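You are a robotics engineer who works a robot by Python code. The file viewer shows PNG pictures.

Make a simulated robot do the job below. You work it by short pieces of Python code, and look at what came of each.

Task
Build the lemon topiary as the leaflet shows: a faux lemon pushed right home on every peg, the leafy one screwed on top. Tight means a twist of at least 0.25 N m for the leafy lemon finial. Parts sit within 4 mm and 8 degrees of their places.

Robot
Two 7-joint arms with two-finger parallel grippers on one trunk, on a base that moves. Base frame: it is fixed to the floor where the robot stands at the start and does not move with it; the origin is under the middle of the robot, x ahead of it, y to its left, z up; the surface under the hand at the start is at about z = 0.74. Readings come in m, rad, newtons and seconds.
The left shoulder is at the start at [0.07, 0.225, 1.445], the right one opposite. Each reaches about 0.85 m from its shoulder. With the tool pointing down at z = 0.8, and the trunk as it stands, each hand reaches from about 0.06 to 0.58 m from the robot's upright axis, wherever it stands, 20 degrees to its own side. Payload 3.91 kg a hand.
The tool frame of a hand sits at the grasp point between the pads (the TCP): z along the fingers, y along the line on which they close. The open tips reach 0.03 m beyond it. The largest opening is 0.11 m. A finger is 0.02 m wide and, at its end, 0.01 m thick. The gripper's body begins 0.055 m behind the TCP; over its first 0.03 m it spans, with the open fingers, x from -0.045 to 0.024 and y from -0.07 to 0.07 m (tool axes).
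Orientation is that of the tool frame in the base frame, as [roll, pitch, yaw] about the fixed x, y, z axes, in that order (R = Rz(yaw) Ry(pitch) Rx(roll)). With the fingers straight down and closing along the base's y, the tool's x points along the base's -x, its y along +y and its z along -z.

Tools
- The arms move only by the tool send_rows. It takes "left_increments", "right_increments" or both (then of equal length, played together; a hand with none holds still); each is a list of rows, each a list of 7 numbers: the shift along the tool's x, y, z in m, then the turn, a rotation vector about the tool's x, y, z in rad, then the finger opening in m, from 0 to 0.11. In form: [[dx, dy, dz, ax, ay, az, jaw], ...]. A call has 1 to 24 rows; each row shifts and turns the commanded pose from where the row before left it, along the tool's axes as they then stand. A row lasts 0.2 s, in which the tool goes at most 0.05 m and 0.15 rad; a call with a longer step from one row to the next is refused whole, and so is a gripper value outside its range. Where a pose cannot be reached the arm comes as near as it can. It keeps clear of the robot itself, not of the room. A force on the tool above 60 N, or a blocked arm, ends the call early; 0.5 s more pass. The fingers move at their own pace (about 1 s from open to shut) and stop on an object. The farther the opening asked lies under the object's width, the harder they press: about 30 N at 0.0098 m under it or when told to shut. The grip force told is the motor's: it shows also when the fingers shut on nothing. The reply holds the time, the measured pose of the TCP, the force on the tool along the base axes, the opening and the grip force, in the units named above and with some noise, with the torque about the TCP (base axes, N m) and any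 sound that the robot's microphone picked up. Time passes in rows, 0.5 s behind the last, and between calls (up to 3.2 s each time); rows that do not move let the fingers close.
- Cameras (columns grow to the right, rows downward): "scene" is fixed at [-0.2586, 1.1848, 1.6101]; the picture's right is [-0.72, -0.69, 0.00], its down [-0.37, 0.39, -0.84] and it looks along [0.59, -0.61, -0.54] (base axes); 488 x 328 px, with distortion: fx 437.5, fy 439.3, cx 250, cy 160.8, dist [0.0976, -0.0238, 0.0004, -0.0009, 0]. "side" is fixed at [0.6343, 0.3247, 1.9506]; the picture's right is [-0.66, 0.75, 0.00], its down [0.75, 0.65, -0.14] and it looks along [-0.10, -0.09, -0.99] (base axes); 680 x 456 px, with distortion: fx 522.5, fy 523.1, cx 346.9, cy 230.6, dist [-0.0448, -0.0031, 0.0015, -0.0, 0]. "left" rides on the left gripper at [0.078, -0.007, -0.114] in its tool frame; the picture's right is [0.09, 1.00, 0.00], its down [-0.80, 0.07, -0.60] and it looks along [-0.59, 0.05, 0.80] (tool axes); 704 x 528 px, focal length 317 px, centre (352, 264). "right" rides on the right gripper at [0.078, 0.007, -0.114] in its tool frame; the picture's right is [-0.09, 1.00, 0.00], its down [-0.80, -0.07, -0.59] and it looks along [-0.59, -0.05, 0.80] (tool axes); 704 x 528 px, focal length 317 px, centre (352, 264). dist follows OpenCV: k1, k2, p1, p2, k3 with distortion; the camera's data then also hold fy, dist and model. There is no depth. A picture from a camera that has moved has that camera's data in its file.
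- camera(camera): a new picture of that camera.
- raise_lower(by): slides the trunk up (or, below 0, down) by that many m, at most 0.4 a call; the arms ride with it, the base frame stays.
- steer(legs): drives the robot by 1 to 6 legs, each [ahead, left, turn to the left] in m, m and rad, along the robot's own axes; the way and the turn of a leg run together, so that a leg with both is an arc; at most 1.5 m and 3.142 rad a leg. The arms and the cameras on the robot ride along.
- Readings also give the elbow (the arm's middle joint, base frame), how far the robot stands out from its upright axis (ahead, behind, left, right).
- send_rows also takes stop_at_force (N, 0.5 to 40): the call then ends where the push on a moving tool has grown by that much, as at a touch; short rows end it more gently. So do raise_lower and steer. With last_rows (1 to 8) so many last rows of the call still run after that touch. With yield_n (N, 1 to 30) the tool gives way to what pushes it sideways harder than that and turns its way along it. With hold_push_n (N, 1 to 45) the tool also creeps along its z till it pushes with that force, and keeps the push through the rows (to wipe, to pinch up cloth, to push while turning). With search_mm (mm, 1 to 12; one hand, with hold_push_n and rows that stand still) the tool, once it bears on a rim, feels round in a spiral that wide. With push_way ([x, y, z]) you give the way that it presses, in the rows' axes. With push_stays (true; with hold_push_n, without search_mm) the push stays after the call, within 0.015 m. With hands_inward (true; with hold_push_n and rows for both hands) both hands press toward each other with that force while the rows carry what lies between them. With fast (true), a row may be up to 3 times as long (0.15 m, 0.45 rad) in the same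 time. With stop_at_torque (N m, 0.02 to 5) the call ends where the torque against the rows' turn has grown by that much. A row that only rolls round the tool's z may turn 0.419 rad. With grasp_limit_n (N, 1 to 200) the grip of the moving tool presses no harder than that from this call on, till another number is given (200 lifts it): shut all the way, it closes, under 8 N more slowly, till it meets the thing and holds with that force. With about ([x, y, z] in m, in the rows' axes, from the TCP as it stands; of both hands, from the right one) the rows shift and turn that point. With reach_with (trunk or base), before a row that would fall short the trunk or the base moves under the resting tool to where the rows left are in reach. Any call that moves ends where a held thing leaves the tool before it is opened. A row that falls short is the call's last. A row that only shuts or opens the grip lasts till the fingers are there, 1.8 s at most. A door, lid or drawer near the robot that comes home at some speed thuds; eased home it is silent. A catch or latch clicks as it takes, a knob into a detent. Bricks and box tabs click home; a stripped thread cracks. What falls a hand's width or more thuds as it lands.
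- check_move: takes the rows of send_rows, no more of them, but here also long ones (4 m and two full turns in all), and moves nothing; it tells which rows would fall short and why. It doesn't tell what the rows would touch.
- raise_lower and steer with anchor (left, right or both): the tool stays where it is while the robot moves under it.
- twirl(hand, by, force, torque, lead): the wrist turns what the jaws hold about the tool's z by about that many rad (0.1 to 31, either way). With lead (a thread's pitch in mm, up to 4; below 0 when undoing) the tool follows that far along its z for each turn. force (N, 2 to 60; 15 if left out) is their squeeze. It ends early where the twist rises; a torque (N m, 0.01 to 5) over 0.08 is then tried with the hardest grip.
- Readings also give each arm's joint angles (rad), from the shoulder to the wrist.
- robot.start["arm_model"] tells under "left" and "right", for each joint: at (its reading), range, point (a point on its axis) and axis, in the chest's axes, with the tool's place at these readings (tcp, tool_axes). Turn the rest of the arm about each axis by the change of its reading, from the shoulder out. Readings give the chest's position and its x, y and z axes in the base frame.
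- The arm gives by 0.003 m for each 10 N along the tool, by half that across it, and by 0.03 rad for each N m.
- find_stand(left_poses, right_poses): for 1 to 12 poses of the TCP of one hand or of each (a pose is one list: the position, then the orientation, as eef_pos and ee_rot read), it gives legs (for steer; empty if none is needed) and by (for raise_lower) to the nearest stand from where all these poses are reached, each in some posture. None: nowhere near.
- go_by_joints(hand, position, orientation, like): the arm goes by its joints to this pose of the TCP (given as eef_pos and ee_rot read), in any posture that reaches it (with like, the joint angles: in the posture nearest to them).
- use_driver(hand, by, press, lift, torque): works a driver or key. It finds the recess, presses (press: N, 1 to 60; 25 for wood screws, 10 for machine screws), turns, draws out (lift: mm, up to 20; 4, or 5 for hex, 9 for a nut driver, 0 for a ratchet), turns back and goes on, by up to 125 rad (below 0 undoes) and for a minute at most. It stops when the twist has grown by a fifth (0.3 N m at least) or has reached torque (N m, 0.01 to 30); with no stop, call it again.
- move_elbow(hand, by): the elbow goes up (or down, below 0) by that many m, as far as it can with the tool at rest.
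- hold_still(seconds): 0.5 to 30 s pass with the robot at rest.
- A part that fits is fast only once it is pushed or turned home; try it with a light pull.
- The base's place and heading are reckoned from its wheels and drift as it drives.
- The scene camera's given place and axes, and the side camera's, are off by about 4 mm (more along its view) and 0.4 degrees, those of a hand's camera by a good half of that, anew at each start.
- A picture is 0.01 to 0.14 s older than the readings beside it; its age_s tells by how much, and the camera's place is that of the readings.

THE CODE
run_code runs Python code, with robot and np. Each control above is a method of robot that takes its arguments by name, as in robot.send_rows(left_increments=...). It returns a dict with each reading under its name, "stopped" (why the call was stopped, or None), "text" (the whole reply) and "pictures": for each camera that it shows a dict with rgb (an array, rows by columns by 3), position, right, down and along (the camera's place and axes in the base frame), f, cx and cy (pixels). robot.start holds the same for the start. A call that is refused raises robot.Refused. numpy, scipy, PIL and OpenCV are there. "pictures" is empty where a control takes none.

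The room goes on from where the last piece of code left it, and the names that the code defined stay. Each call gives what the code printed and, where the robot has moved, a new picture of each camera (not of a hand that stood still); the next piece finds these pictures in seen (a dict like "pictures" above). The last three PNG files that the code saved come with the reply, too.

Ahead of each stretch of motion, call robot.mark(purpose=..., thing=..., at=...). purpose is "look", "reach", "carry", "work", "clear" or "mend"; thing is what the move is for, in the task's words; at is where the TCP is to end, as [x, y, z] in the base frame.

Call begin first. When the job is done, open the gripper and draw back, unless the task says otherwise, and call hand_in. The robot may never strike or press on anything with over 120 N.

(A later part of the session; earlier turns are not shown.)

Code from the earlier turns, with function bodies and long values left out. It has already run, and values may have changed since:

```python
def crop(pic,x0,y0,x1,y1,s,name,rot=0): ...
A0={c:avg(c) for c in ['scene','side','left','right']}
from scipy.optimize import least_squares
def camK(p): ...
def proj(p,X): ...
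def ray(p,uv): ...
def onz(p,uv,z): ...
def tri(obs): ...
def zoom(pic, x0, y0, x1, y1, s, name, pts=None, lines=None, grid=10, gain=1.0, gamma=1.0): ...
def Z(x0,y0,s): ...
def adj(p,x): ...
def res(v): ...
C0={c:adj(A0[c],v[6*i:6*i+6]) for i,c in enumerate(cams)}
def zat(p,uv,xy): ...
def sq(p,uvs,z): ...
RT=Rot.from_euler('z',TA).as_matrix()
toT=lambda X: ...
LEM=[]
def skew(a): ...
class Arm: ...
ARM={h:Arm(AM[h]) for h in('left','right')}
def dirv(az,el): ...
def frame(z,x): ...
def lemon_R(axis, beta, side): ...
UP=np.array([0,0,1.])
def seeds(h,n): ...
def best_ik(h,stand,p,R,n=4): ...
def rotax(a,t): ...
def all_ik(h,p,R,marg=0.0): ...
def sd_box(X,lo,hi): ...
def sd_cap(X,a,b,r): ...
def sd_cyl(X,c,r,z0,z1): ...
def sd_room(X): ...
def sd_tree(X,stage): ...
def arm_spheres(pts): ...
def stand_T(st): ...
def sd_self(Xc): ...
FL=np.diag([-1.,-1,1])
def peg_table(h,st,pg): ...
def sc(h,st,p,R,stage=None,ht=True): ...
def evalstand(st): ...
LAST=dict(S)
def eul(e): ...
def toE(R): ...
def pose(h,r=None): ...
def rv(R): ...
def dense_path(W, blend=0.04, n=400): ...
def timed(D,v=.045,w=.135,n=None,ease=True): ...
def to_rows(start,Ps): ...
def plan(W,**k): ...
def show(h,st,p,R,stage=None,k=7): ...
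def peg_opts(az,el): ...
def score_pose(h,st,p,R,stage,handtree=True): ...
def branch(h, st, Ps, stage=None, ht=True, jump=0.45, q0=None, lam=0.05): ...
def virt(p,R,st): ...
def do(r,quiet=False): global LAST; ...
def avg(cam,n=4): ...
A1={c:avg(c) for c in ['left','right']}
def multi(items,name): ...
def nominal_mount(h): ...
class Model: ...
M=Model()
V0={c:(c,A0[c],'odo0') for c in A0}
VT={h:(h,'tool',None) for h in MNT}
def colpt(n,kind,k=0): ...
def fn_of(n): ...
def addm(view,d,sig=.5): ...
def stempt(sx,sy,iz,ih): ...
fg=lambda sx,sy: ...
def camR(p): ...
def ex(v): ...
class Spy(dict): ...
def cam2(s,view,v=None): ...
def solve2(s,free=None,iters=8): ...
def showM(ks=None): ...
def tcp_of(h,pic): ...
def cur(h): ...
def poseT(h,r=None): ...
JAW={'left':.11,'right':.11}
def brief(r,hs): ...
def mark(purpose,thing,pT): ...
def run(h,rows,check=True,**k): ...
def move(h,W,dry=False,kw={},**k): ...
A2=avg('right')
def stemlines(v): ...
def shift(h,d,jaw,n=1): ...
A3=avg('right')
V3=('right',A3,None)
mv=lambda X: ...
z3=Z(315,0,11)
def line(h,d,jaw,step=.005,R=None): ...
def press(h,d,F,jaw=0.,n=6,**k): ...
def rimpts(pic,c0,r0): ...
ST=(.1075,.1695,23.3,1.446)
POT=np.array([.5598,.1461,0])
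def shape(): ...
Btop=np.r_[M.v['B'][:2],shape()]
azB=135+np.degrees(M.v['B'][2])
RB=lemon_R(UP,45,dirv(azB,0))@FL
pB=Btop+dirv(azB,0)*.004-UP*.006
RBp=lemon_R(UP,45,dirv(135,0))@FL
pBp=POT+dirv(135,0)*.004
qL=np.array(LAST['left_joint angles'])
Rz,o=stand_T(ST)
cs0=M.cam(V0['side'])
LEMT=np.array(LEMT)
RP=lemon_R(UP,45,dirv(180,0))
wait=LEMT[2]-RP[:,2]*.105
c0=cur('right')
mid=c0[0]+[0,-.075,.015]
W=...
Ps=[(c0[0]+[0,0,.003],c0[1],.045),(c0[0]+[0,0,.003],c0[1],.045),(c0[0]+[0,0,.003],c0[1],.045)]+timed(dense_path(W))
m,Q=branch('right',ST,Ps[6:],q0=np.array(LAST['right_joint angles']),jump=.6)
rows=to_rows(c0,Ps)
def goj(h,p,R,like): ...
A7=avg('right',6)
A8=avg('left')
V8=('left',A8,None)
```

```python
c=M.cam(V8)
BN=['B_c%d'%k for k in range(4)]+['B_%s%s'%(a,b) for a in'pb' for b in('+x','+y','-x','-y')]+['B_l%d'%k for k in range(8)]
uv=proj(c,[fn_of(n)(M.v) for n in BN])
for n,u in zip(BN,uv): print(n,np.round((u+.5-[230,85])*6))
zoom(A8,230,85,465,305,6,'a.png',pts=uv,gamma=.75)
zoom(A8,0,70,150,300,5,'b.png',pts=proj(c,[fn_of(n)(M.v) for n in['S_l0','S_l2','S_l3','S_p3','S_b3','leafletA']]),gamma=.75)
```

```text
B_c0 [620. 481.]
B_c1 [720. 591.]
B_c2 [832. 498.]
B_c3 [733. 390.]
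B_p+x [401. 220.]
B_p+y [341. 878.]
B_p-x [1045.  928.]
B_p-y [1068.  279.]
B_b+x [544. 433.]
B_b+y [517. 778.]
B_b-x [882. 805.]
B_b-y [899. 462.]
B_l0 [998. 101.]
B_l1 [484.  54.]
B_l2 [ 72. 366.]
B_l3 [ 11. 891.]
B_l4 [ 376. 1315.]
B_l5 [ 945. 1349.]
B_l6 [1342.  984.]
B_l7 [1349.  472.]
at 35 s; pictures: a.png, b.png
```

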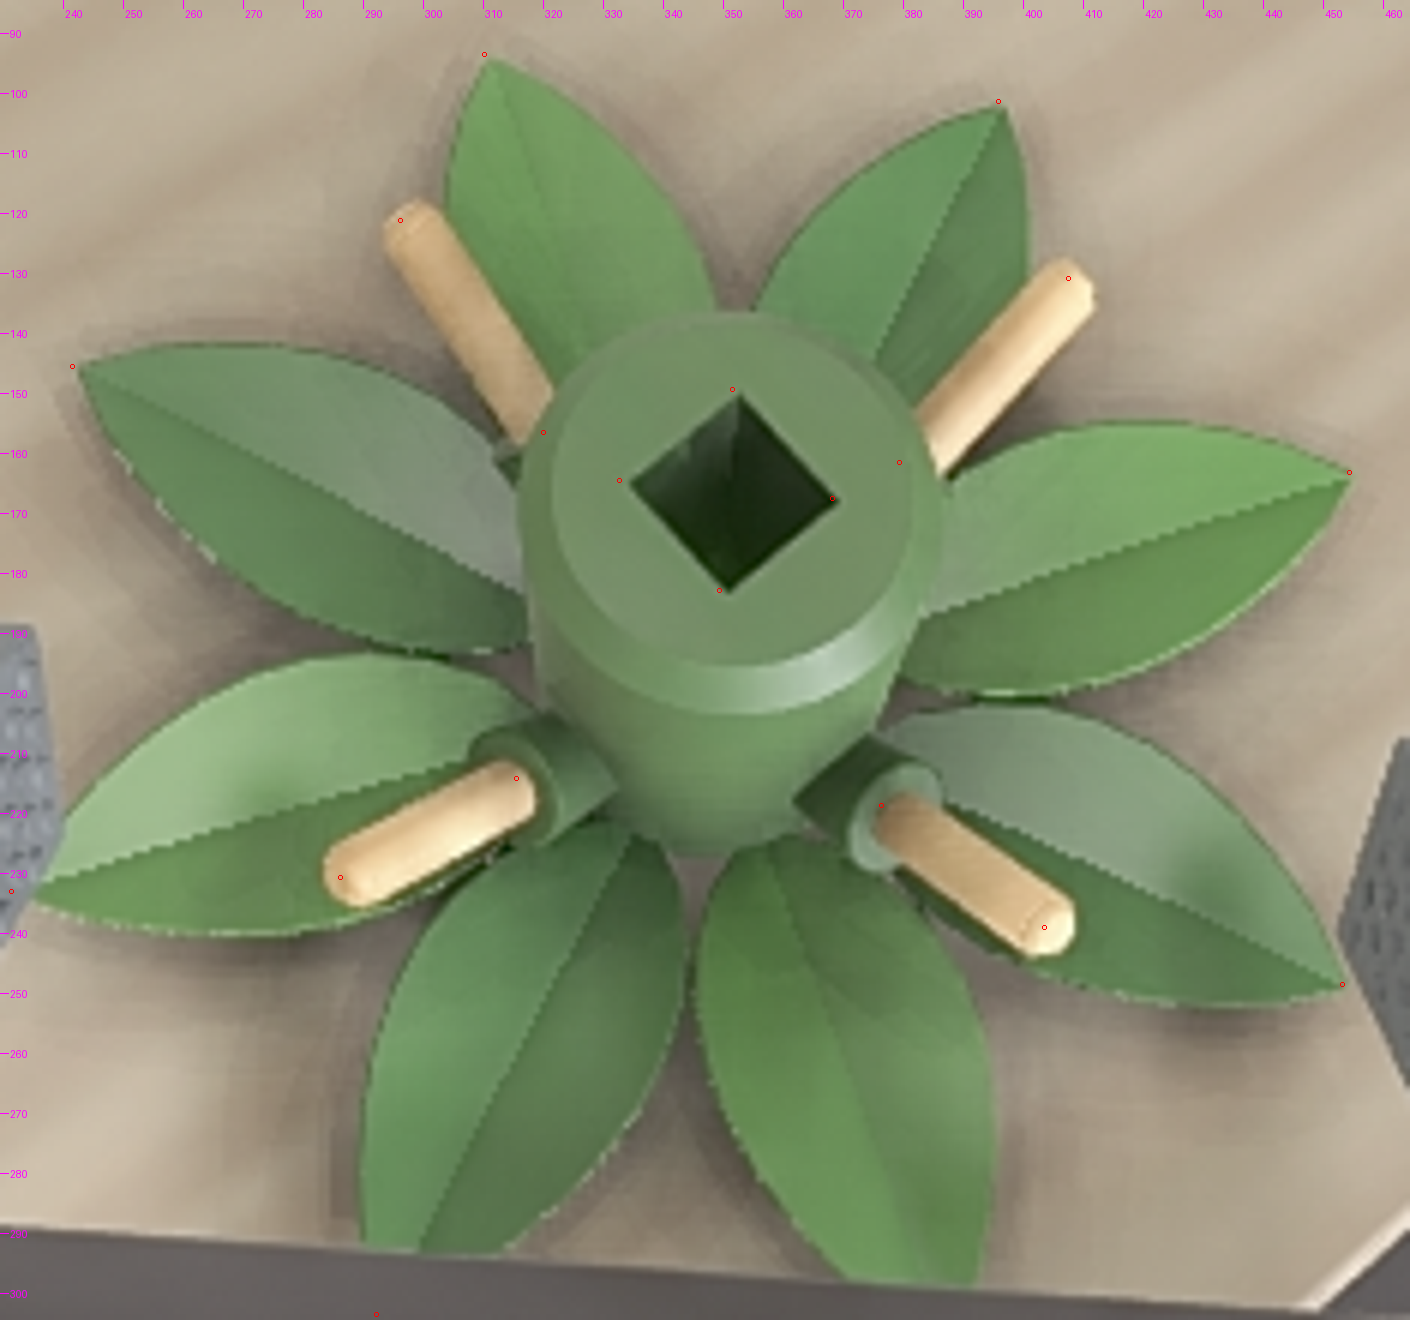

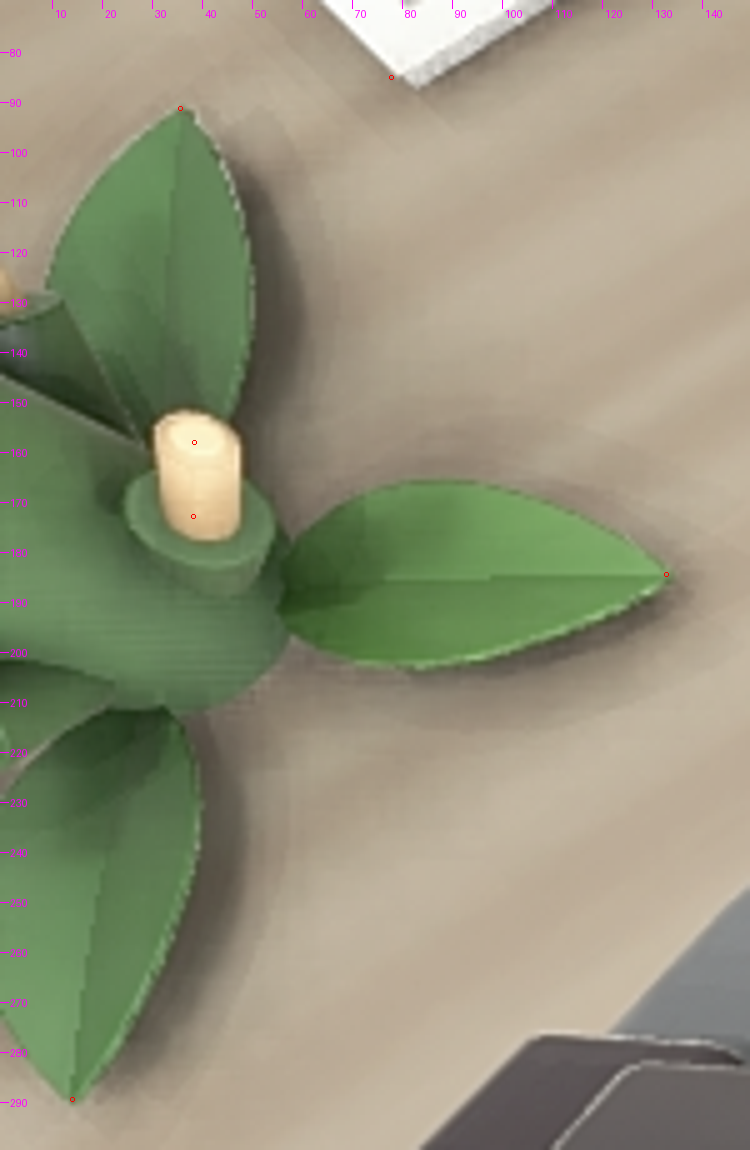

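```python
def cam3(s,view,v=None):
    v=v or s.v; q=cam2(s,view,v)
    if view[1]!='tool' and 'key' in view[1]:
        e=v[view[1]['key']]; q['position']=q['position']+e[:3]; q['_M']=q['_M']@ex(e[3:]).T; q['right'],q['down'],q['along']=q['_M']
    return q
Model.cam=cam3
NV=[0]
def reg(pic,sp=.0006,sr=.0012):
    NV[0]+=1; pic['key']='e_%d'%NV[0]; M.par(pic['key'],np.zeros(6),[sp]*3+[sr]*3)
for pic in(A0['left'],A0['right'],A1['left'],A1['right'],A2,A3,A7,A8): reg(pic)
z8=Z(230,85,6); z8b=Z(0,70,5)
addm(V8,{'B_c0':z8(629,485),'B_c1':z8(728,595),'B_c2':z8(839,502),'B_c3':z8(739,392),'B_p+x':z8(408,222),'B_p+y':z8(349,880),'B_p-x':z8(1051,931),'B_p-y':z8(1070,283),'B_b+y':z8(511,788),'B_b-x':z8(896,817),
 'B_l0':z8(1005,103),'B_l1':z8(489,56),'B_l2':z8(76,369),'B_l6':z8(1348,987),'B_l7':z8(1352,476),'S_l0':z8b(188,108),'S_l3':z8b(673,576),'S_l2':z8b(74,1104),'S_p3':z8b(196,434),'S_b3':z8b(200,516)})
addm(V3,dict(potc3=z3(206,146),potc2=z3(483,115),potc1=z3(503,434)))
M.solve();M.report();showM(['B','S','Bs','Ss','zt','pot','stem','cam_left','cam_right',A8['key']])
for n in'BS':
    s=M.v[n+'s']; print(n,'elev',np.degrees(np.arctan2(s[5]-s[3],s[2]-s[4])),'len',np.hypot(s[5]-s[3],s[2]-s[4]))
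def tcp_fit(h,pic):
    p,R=tcp_of(h,pic); e=M.v[pic['key']]; cp=np.array(pic['position'])@RT; Re=ex(e[3:]); return cp+e[:3]+Re@(p-cp),Re@R
def move(h,W,dry=False,kw={},start=None,**k):
    c=start or cur(h); W=[(c[0],c[1],JAW[h])]+[(np.array(w[0],float),)+tuple(w[1:]) for w in W]
    rows,Ps=plan(W,**k)
    if dry: print(len(rows),robot.check_move(**{h+'_increments':rows[:24]})['text']); return rows,Ps
    assert len(rows)<=24,len(rows)
    return run(h,rows,**kw)
Btop=np.r_[M.v['B'][:2],shape()]
azB=135+np.degrees(M.v['B'][2]); RB=lemon_R(UP,45,dirv(azB,0))@FL; pB=Btop+dirv(azB,0)*.004-UP*.006
print(pB,tcp_fit('left',A8)[0])
r=move('left',[(pB-RB[:,2]*.04,RB,.075),(pB,RB,.066)],start=tcp_fit('left',A8),v=.025)
```

```text
res left B_b-y [-1.8  1.4]
  res right S_l0 [-0.6 -2. ]
  res right finger [ 0.5 -2. ]
  res left S_p3 [-0.   1.3]
  rms 0.5406265675673546
B [0.475  0.3701 0.0158] [0.0005 0.0005 0.0017]
S [ 0.6452  0.5613 -0.6737] [0.0007 0.0006 0.0025]
Bs [0.063  0.0082 0.0584 0.0211 0.0339 0.0367 0.0985 0.0576] [0.0019 0.0001 0.0002 0.0004 0.0003 0.0008 0.0002 0.0004]
Ss [0.0653 0.0081 0.0501 0.0142 0.0305 0.0374 0.0825 0.0611] [0.0019 0.0003 0.0003 0.0007 0.0005 0.0009 0.0002 0.0007]
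zt [0.7428] [0.002]
pot [ 0.5594  0.146   0.8419 -0.0057  0.0102] [0.0005 0.0006 0.0009 0.0102 0.0001]
stem [ 0.7324 -0.0031 -0.013   1.0003  0.8546  0.9836  0.9875  0.0078  0.0051] [0.0004 0.0009 0.0144 0.0011 0.0016 0.0011 0.0012 0.0001 0.0002]
cam_left [ 0.0019  0.0016  0.0004 -0.0038 -0.0038 -0.0002] [0.0003 0.0006 0.0009 0.0015 0.0013 0.0013]
cam_right [-0.0007  0.0005  0.0016 -0.0005 -0.0059  0.0013] [0.0003 0.0006 0.0009 0.0018 0.0015 0.0015]
e_8 [ 0.0001  0.0001  0.     -0.0003 -0.0001  0.0007] [0.0005 0.0005 0.0005 0.0011 0.0011 0.001 ]
B elev 32.42076186986141 len 0.029042570662880858
S elev 49.7932389671829 len 0.030356834138971774
[0.4721 0.3729 0.7998] [0.4276 0.4171 0.8674]
t 36.8 stopped: None
  left cam-TCP [0.4711 0.3711 0.8034] read-cam [0.1 1.1 0.7] [ 1. -0. -3.] F(T) [ 0.7 -0.3  0.6] Tq [0.04 0.01 0.02] open 0.0693 grip 0.0 q [ 0.62  0.49 -1.74  1.08 -0.02  0.14 -2.39]
  * left joints allow a turn about the tool's z of : [1.222, -5.76]
  chest z 1.4457
at 37 s; pictures: scene, left, side
```

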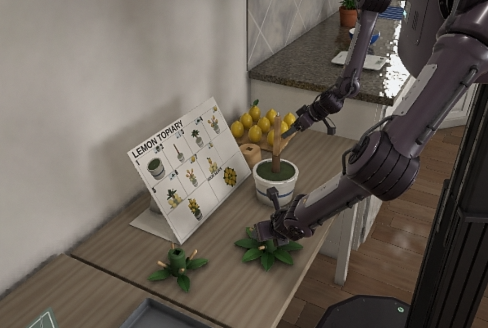

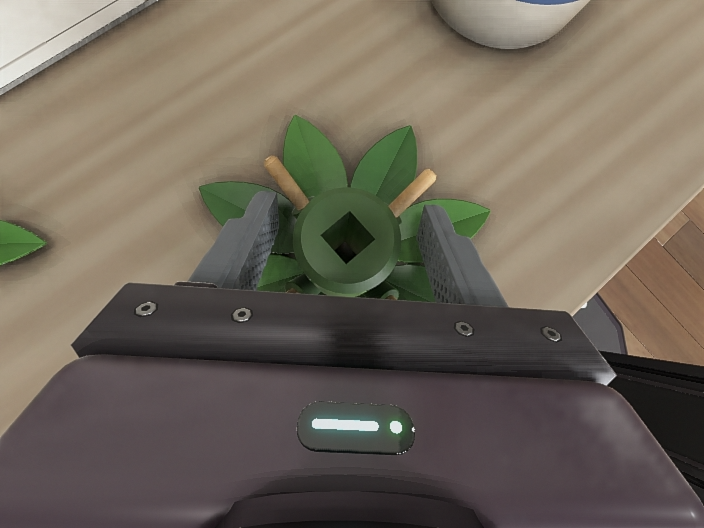

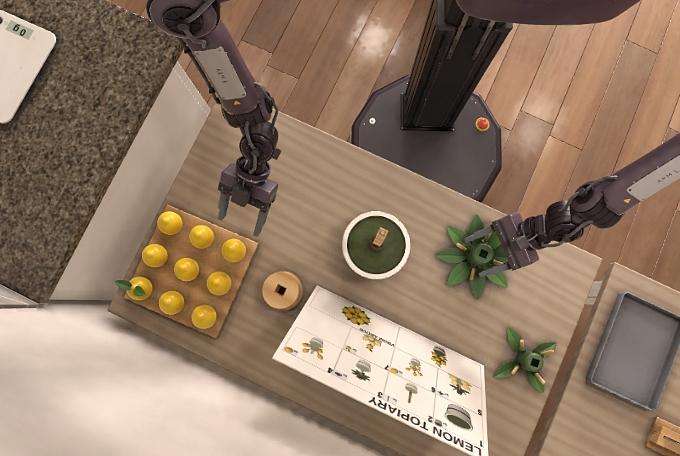

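```python
rows=shift('left',[.0007,.0012,-.003],.06)+[[0,0,0,0,0,0,0.]]
r=run('left',rows,check=False)
A9=avg('left'); c=M.cam(('left',A9,None))
uv=proj(c,[fn_of(n)(M.v) for n in BN])
zoom(A9,190,105,500,305,5,'a.png',pts=uv,gamma=.7)
```

```text
t 37.9 stopped: None
  left cam-TCP [0.4717 0.3745 0.7999] read-cam [ 0.6 -0.5  1.2] [-0. -0. -1.] F(T) [ 0.8 -0.8  2.4] Tq [-0.   -0.08  0.  ] open 0.0477 grip 29.7 q [ 0.61  0.48 -1.74  1.06 -0.02  0.16 -2.39]
  * left joints allow a turn about the tool's z of : [1.222, -5.76]
  chest z 1.4458
at 38 s; pictures: scene, left, side, a.png
```

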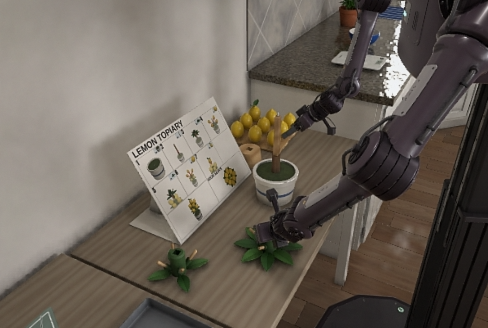

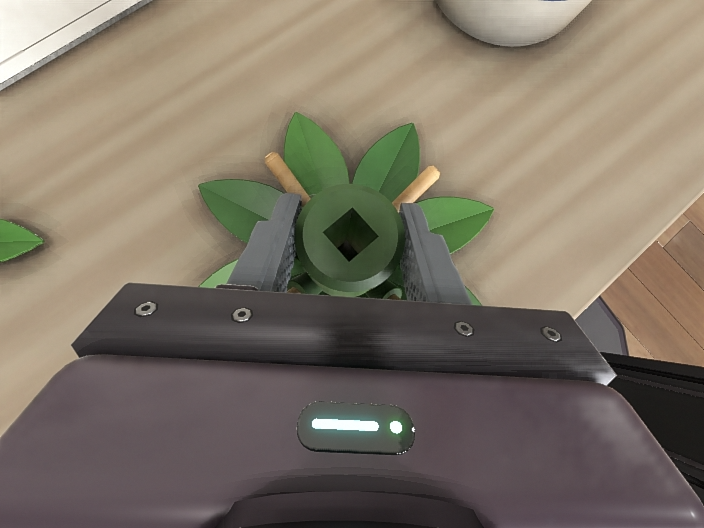

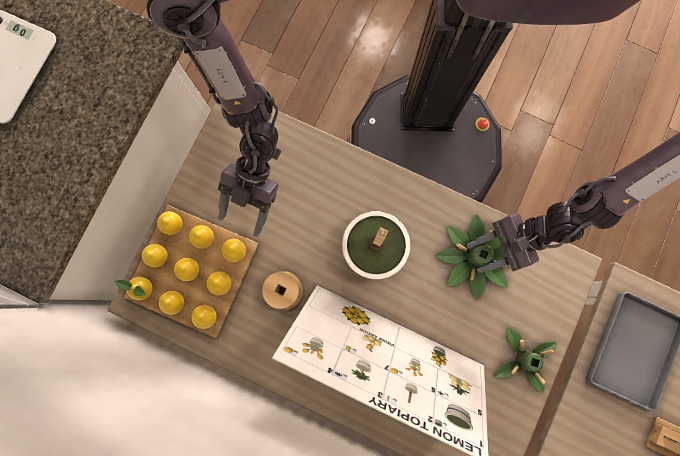

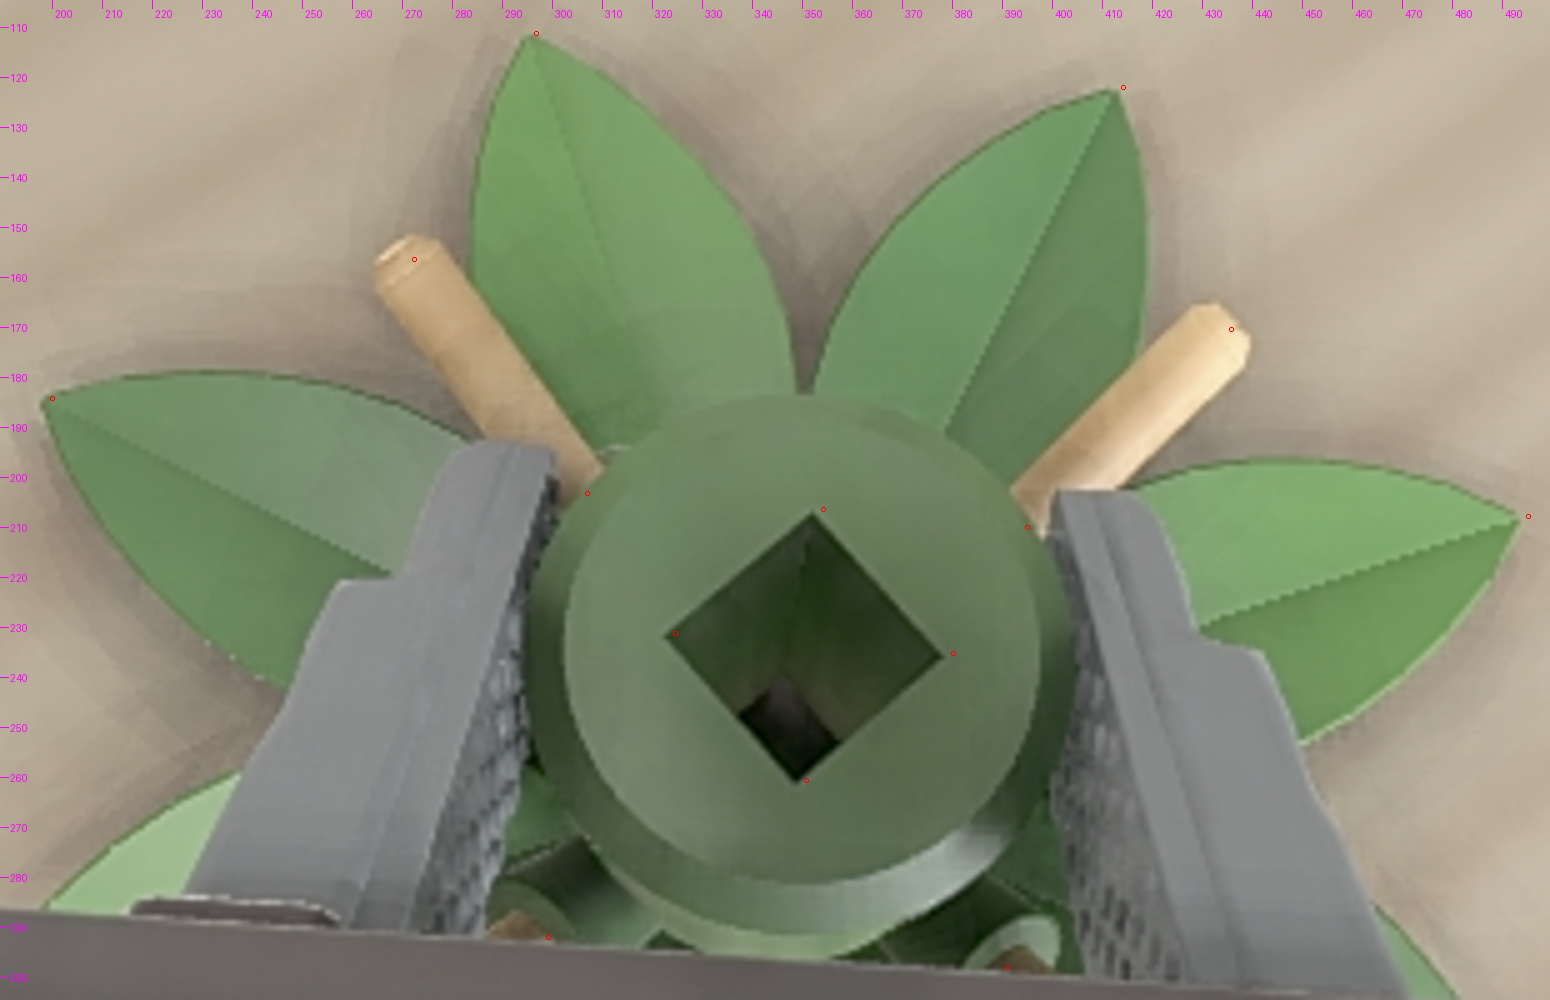

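```python
def local_pt(n):   # collar point in the collar's own axes (origin: centre of its top face)
    v=dict(M.v); c=n[0]; v[c]=np.zeros(3); v['zt']=-M.v[c+'s'][:1]; return fn_of(n)(v)
def fit_inhand(h,d,p0,R0,sig=.5):
    cam=M.cam(VT[h]); X=np.array([local_pt(n) for n in d]); uv=np.array(list(d.values()))
    f=lambda x:np.r_[((proj(cam,X@(ex(x[3:])@R0).T+p0+x[:3])-uv)/sig).ravel(),x[:3]/.004,x[3:]/.02]
    s=least_squares(f,np.zeros(6)); print('inhand d',s.x,'rms',np.sqrt(np.mean(s.fun[:-6]**2))*sig); return p0+s.x[:3],ex(s.x[3:])@R0
z9=Z(190,105,5); pg,Rg=tcp_of('left',A9)
dB={'B_c0':z9(663,637),'B_c1':z9(797,785),'B_c2':z9(944,657),'B_c3':z9(813,512),'B_l0':z9(1116,88),'B_l1':z9(530,33),'B_l2':z9(41,400),'B_l7':z9(1521,519),'B_p+x':z9(400,253),'B_p-y':z9(1230,324)}
HB_p,HB_R=fit_inhand('left',dB,Rg.T@(Btop-pg),Rg.T@ex([0,0,M.v['B'][2]])); print(HB_p, rv(Rg@HB_R))
def tool_for(objp,objR,Hp,HR):
    R=objR@HR.T; return objp-R@Hp,R
zc_top=1.0458+.012+.063
pv,Rv=tool_for(POT+dirv(135,0)*.118+[0,0,zc_top],ex([0,0,M.v['pot'][3]]),HB_p,HB_R)
mark('carry','big leaf collar',tool_for(POT+[0,0,.963],np.eye(3),HB_p,HB_R)[0])
JAW['left']=0.
r=move('left',[(pg+[0,-.01,.16],Rg,0.,.08),(pv,Rv,0.)],v=.04)
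A10=avg('left');V10=('left',A10,None)
```

```text
inhand d [ 0.0005 -0.0009 -0.0012  0.0014 -0.001   0.0012] rms 0.49580750499126675
[ 0.0085  0.     -0.0016] [ 0.002  -0.0005  0.016 ]
t 40.6 stopped: None
  left cam-TCP [0.4731 0.2338 1.1141] read-cam [2.  0.2 0.9] [ 2.  1. -1.] F(T) [ 0.4 -0.7 -1. ] Tq [0.01 0.01 0.01] open 0.0477 grip 29.6 q [ 0.99  0.63 -1.55  2.1  -0.58 -0.56 -1.85]
  * left joints allow a turn about the tool's z of : [1.745, -5.76]
  chest z 1.4462
at 41 s; pictures: scene, left, side
```

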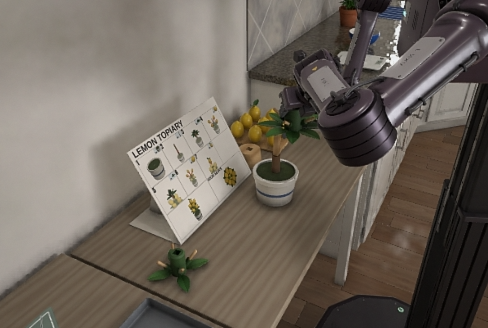

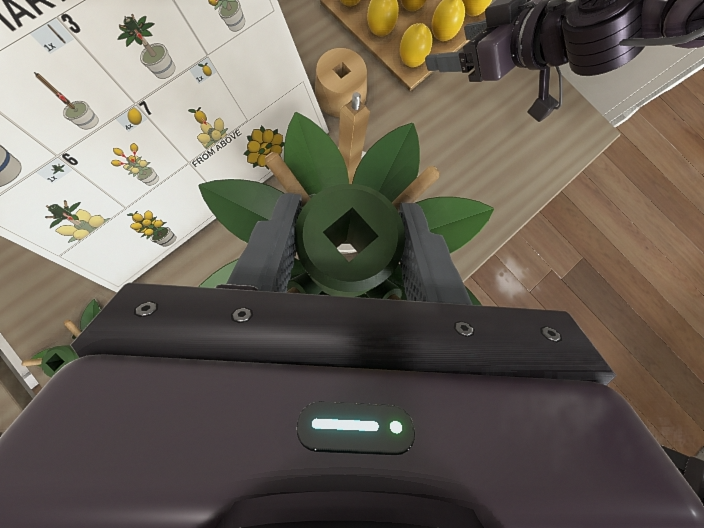

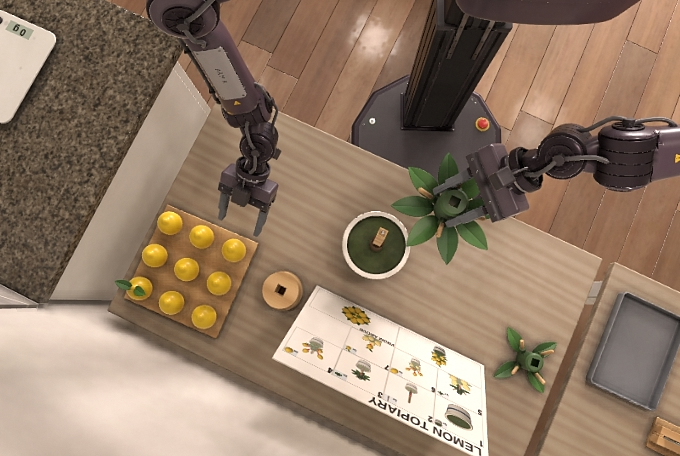

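```python
reg(A10); c=M.cam(V10); A10s=avg('side',6); V10s=('side',A10s,'odo0')
M.par('top',[.5594,.146,-.0057,.0455],[.003,.003,.03,.001])
def toppt(sx,sy,iz,ih):
    def f(v):
        s=v['stem'];t=v['top']; return np.r_[t[:2],s[iz]+t[3]]+ex([0,0,t[2]])@[sx*s[ih],sy*s[ih],0]
    return f
sqs=((1,1),(1,-1),(-1,-1),(-1,1),(1,1))
def toplines(v): return [[toppt(*a,5,7)(v) for a in sqs],[toppt(*a,6,8)(v) for a in sqs],[toppt(0,0,6,8)(v),toppt(0,0,3,8)(v)]]+[[toppt(*a,5,7)(v),toppt(*a,4,7)(v)] for a in sqs[:4]]
multi([(A10,330,85,380,165,14),(A10,330,85,380,165,14,dict(lines=[proj(c,l) for l in toplines(M.v)]))],'a.png')
multi([(A10s,365,220,395,255,22),(A10s,365,220,395,255,22,dict(lines=[proj(M.cam(V10s),l) for l in toplines(M.v)]))],'b.png')
zoom(A10,190,105,500,305,5,'c.png',pts=proj(M.cam(VT['left']),[HB_R@local_pt(n)+HB_p for n in dB]),gamma=.7)
```

```text
at 41 s; pictures: a.png, b.png, c.png
```

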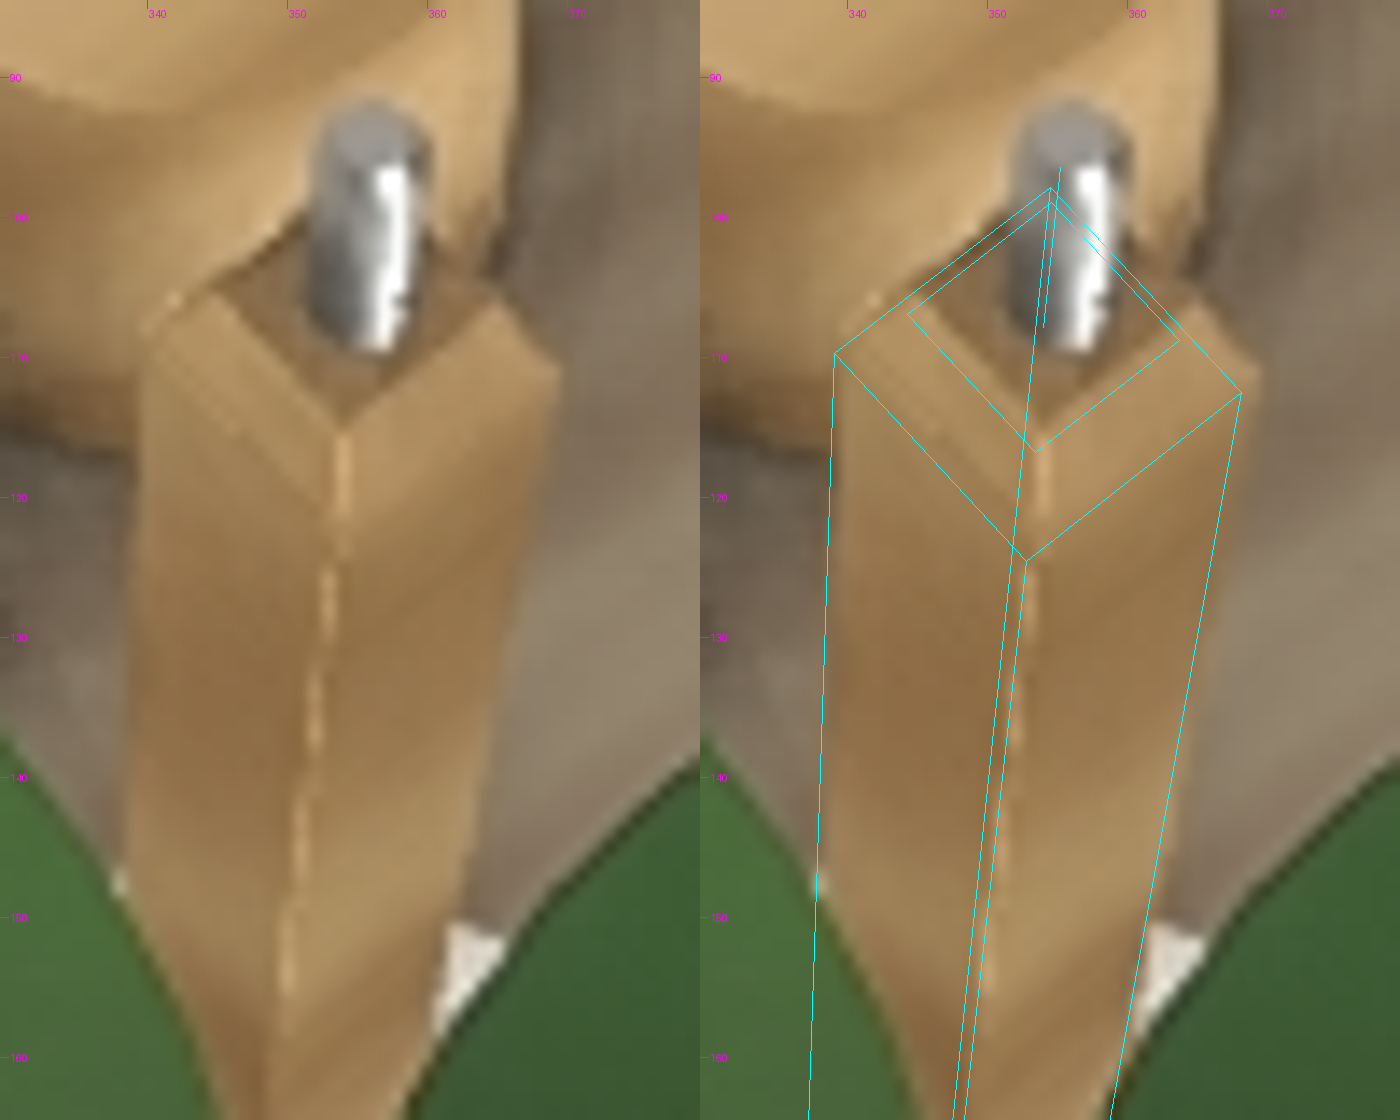

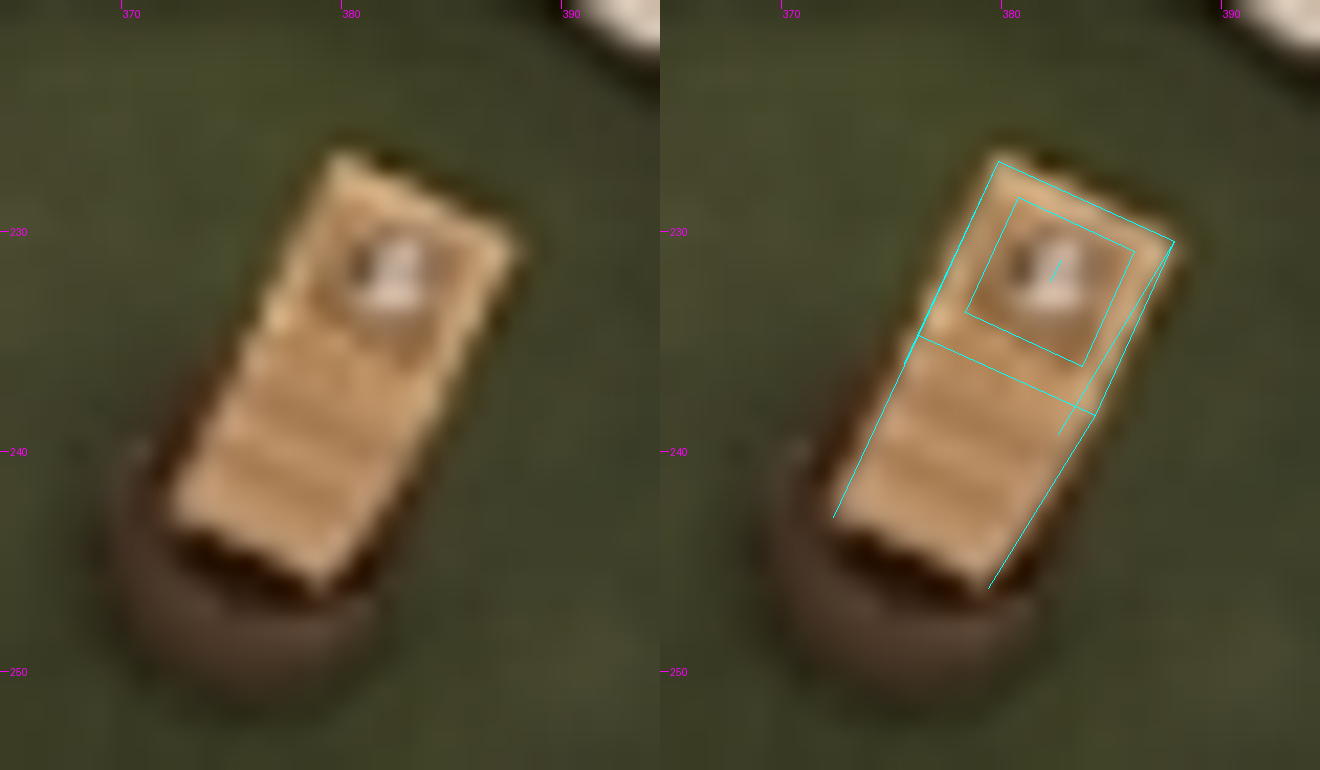

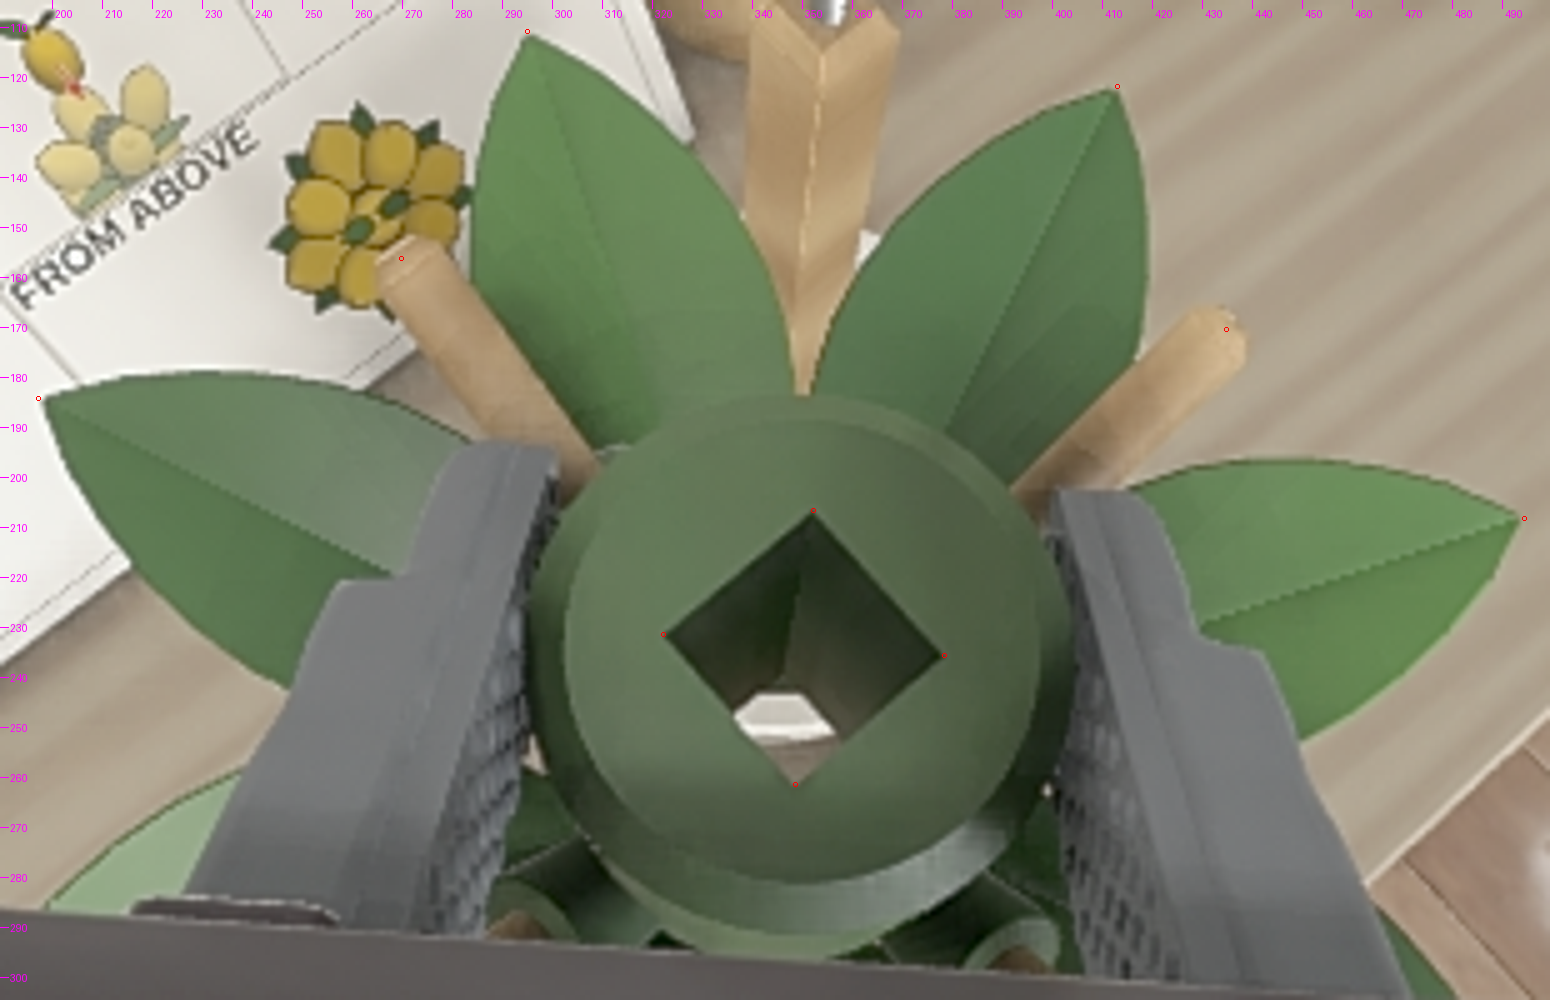

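```python
z10=Z(330,85,14); z10s=Z(365,220,22)
for a,uv in[((0,0,3,8),(371,138)),((1,1,6,8),(214,290)),((-1,-1,6,8),(497,298)),((-1,1,6,8),(343,422)),((1,1,5,7),(142,328)),((-1,-1,5,7),(563,371))]: M.add(V10,toppt(*a),z10(*uv),.5,'top')
for a,uv in[((-1,-1,5,7),(338,152)),((-1,1,5,7),(520,240)),((0,0,3,8),(398,262))]: M.add(V10s,toppt(*a),z10s(*uv),.4,'top')
M.solve();showM(['top','pot',A10['key']])
TOP=np.r_[M.v['top'][:2],0]; yawS=.5*(M.v['top'][2]+M.v['pot'][3])
st=tcp_fit('left',A10)
p1,R1=tool_for(TOP+[0,0,zc_top],ex([0,0,yawS]),HB_p,HB_R); p2=p1-[0,0,zc_top-.063-1.037]
r=move('left',[(p1,R1,0.,.008),(p2,R1,0.)],start=st,v=.025)
A11=avg('left'); pn,Rn=tcp_of('left',A11); print('target',p2,'bottom centre - stem',pn+Rn@(HB_p+HB_R@[0,0,-.063])-TOP,'tilt',rv(Rn@HB_R))
c=M.cam(('left',A11,None))
multi([(A11,315,200,385,270,10,dict(gamma=.6)),(A11,315,200,385,270,10,dict(gamma=.6,lines=[proj(c,l) for l in toplines(M.v)[:3]]))],'a.png')
```

```text
top [ 0.5595  0.1455 -0.0046  0.046 ] [0.0006 0.0007 0.0166 0.0009]
pot [ 0.5594  0.1459  0.842  -0.0057  0.0102] [0.0005 0.0006 0.0008 0.0102 0.0001]
e_9 [-0.      0.0002 -0.0002  0.0002  0.0001  0.    ] [0.0005 0.0005 0.0006 0.0012 0.0012 0.0012]
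t 43.1 stopped: None
  left cam-TCP [0.5569 0.1468 1.0897] read-cam [0.3 2.2 1.8] [ 0. -1. -2.] F(T) [-0.1 -0.5 -0.6] Tq [-0.   -0.01  0.03] open 0.0477 grip 29.6 q [ 1.    0.23 -1.56  1.69 -0.57 -0.54 -1.85]
  * left joints allow a turn about the tool's z of : [2.094, -3.142]
  chest z 1.4461
target [0.5561 0.1489 1.0929] bottom centre - stem [ 0.0007 -0.0021  1.0338] tilt [-0.0003  0.0035 -0.0072]
at 43 s; pictures: scene, left, side, a.png
```

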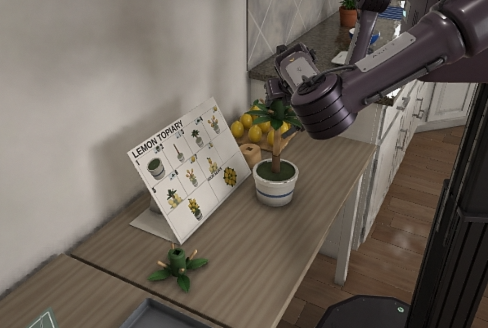

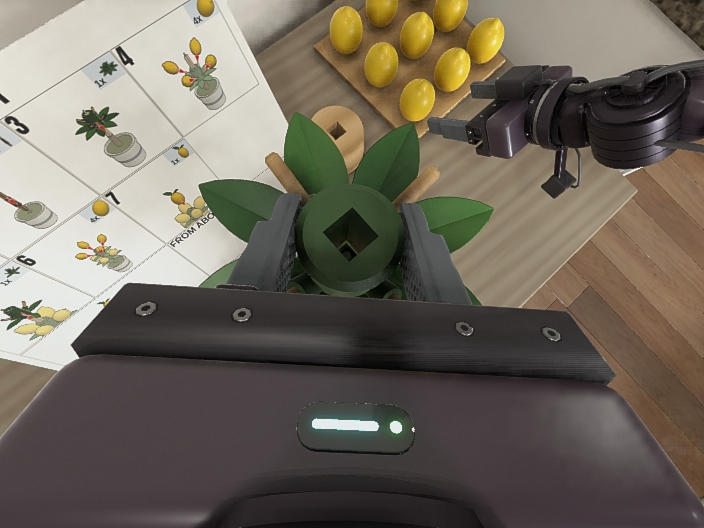

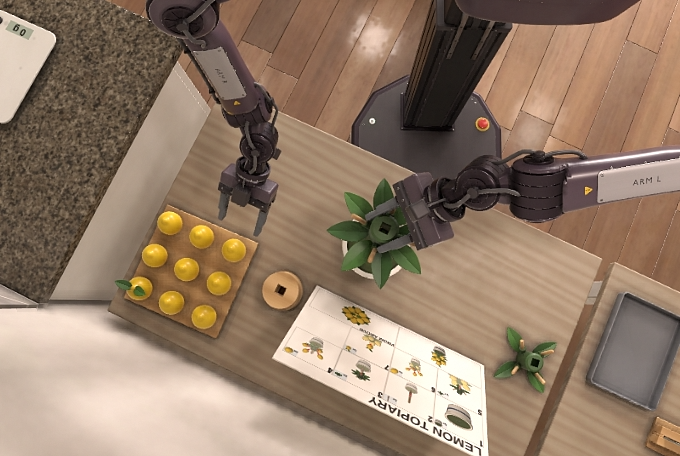

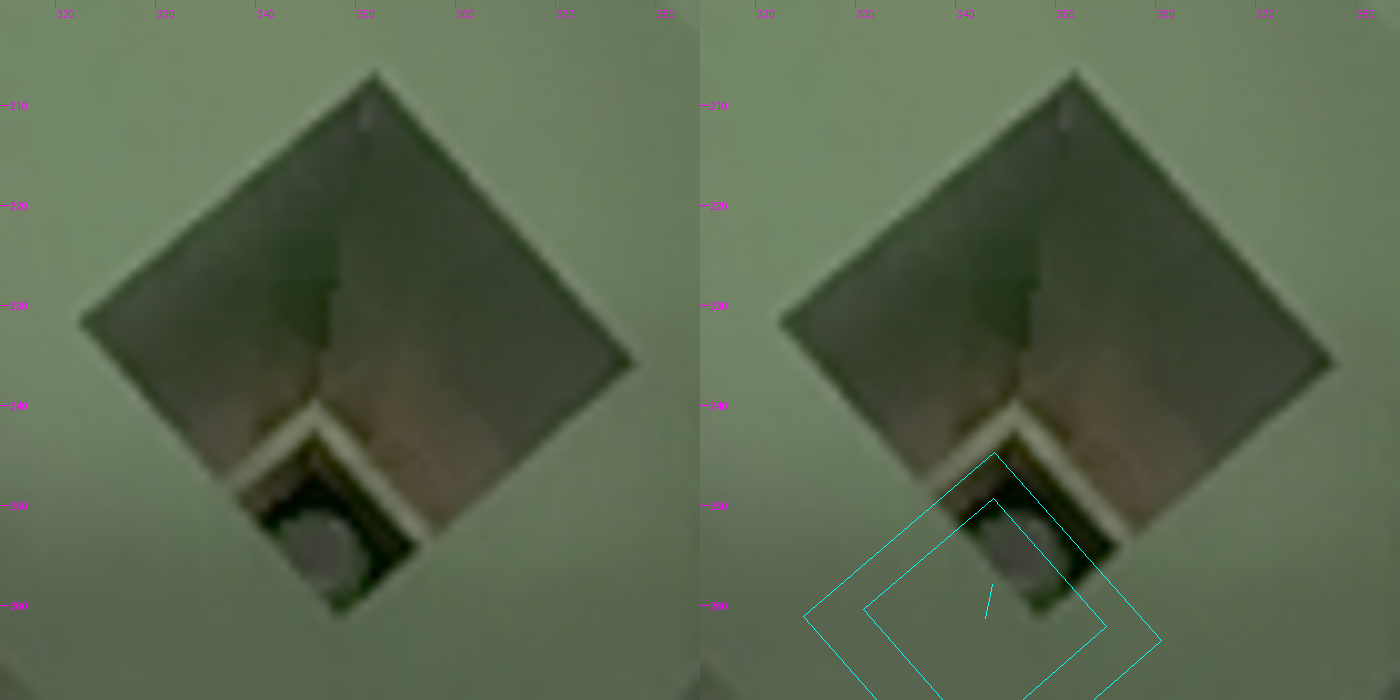

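```python
z11=Z(315,200,10); ct=M.cam(VT['left']); d=HB_R.T@ray(ct,z11(323,548)); o=HB_R.T@(ct['position']-HB_p)
for zz in(-.051,-.053,-.055): print(o+d*(zz-o[2])/d[2])
mark('work','big leaf collar',pn-[0,0,.134])
rows=line('left',[0,0,-.144],0.,.006); print(len(rows))
r=run('left',rows,stop_at_force=8)
pn2,Rn2=cur('left'); print('collar top',pn2+Rn2@HB_p)
```

```text
[-0.0001 -0.0007 -0.051 ]
[ 0.0001 -0.001  -0.053 ]
[ 0.0003 -0.0013 -0.055 ]
24
t 49.1 stopped: stopped in row 23 (left hand): the force on the tool changed by as much as was asked; the commanded pose now lies on the row's line, as far along as the tool got
  left cam-TCP [0.557  0.1485 0.9623] read-cam [ 1.3 -0.9  1. ] [-1. -1. -2.] F(T) [ 0.2  0.2 -1.5] Tq [-0.01  0.01 -0.03] open 0.0477 grip 29.8 q [ 0.86  0.15 -1.74  1.37 -0.25 -0.38 -2.08]
  * left joints allow a turn about the tool's z of : [1.745, -2.967]
  * stopped in row 23 (left hand) : the force on the tool changed by as much as was asked; the commanded pose now lies on the row's line, as far along as the tool got
  chest z 1.4473
collar top [0.5605 0.1451 0.9694]
at 49 s; pictures: scene, left, side
```

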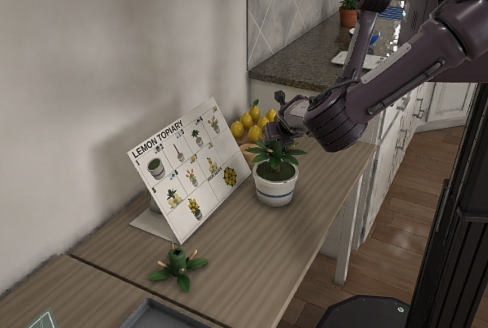

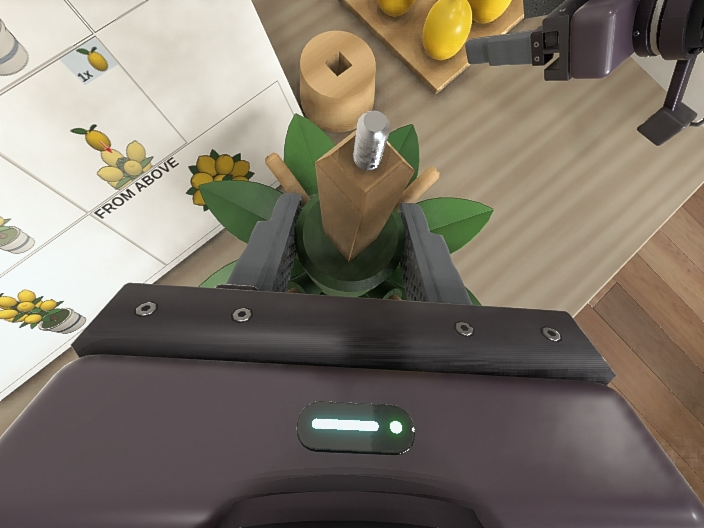

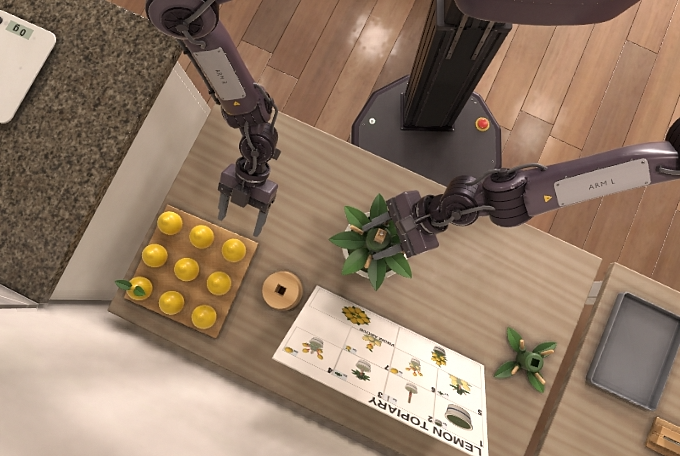

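```python
r=press('left',-UP,15,n=5)
A12=avg('left'); pn2,Rn2=tcp_of('left',A12); print('collar top',pn2+Rn2@HB_p)
c=M.cam(('left',A12,None))
zoom(A12,290,100,430,300,7,'a.png',lines=[proj(c,l) for l in toplines(M.v)[:3]],pts=proj(M.cam(VT['left']),[HB_R@local_pt(n)+HB_p for n in dB]),gamma=.7)
```

```text
t 50.3 stopped: None
  left cam-TCP [0.5579 0.147  0.9602] read-cam [0.2 0.5 2.4] [-3. -3. -0.] F(T) [-0.6  2.6 13.7] Tq [0.13 0.   0.06] open 0.0477 grip 30.0 q [ 0.86  0.14 -1.75  1.35 -0.24 -0.37 -2.09]
  * left_mean force : [-1.55, 1.15, 11.46]
  * right_mean force : [0.0, -0.18, -0.04]
  * left joints allow a turn about the tool's z of : [1.745, -2.967]
  chest z 1.4473
  moved along 2.1 mm
collar top [0.5612 0.1435 0.9674]
at 50 s; pictures: scene, side, a.png
```

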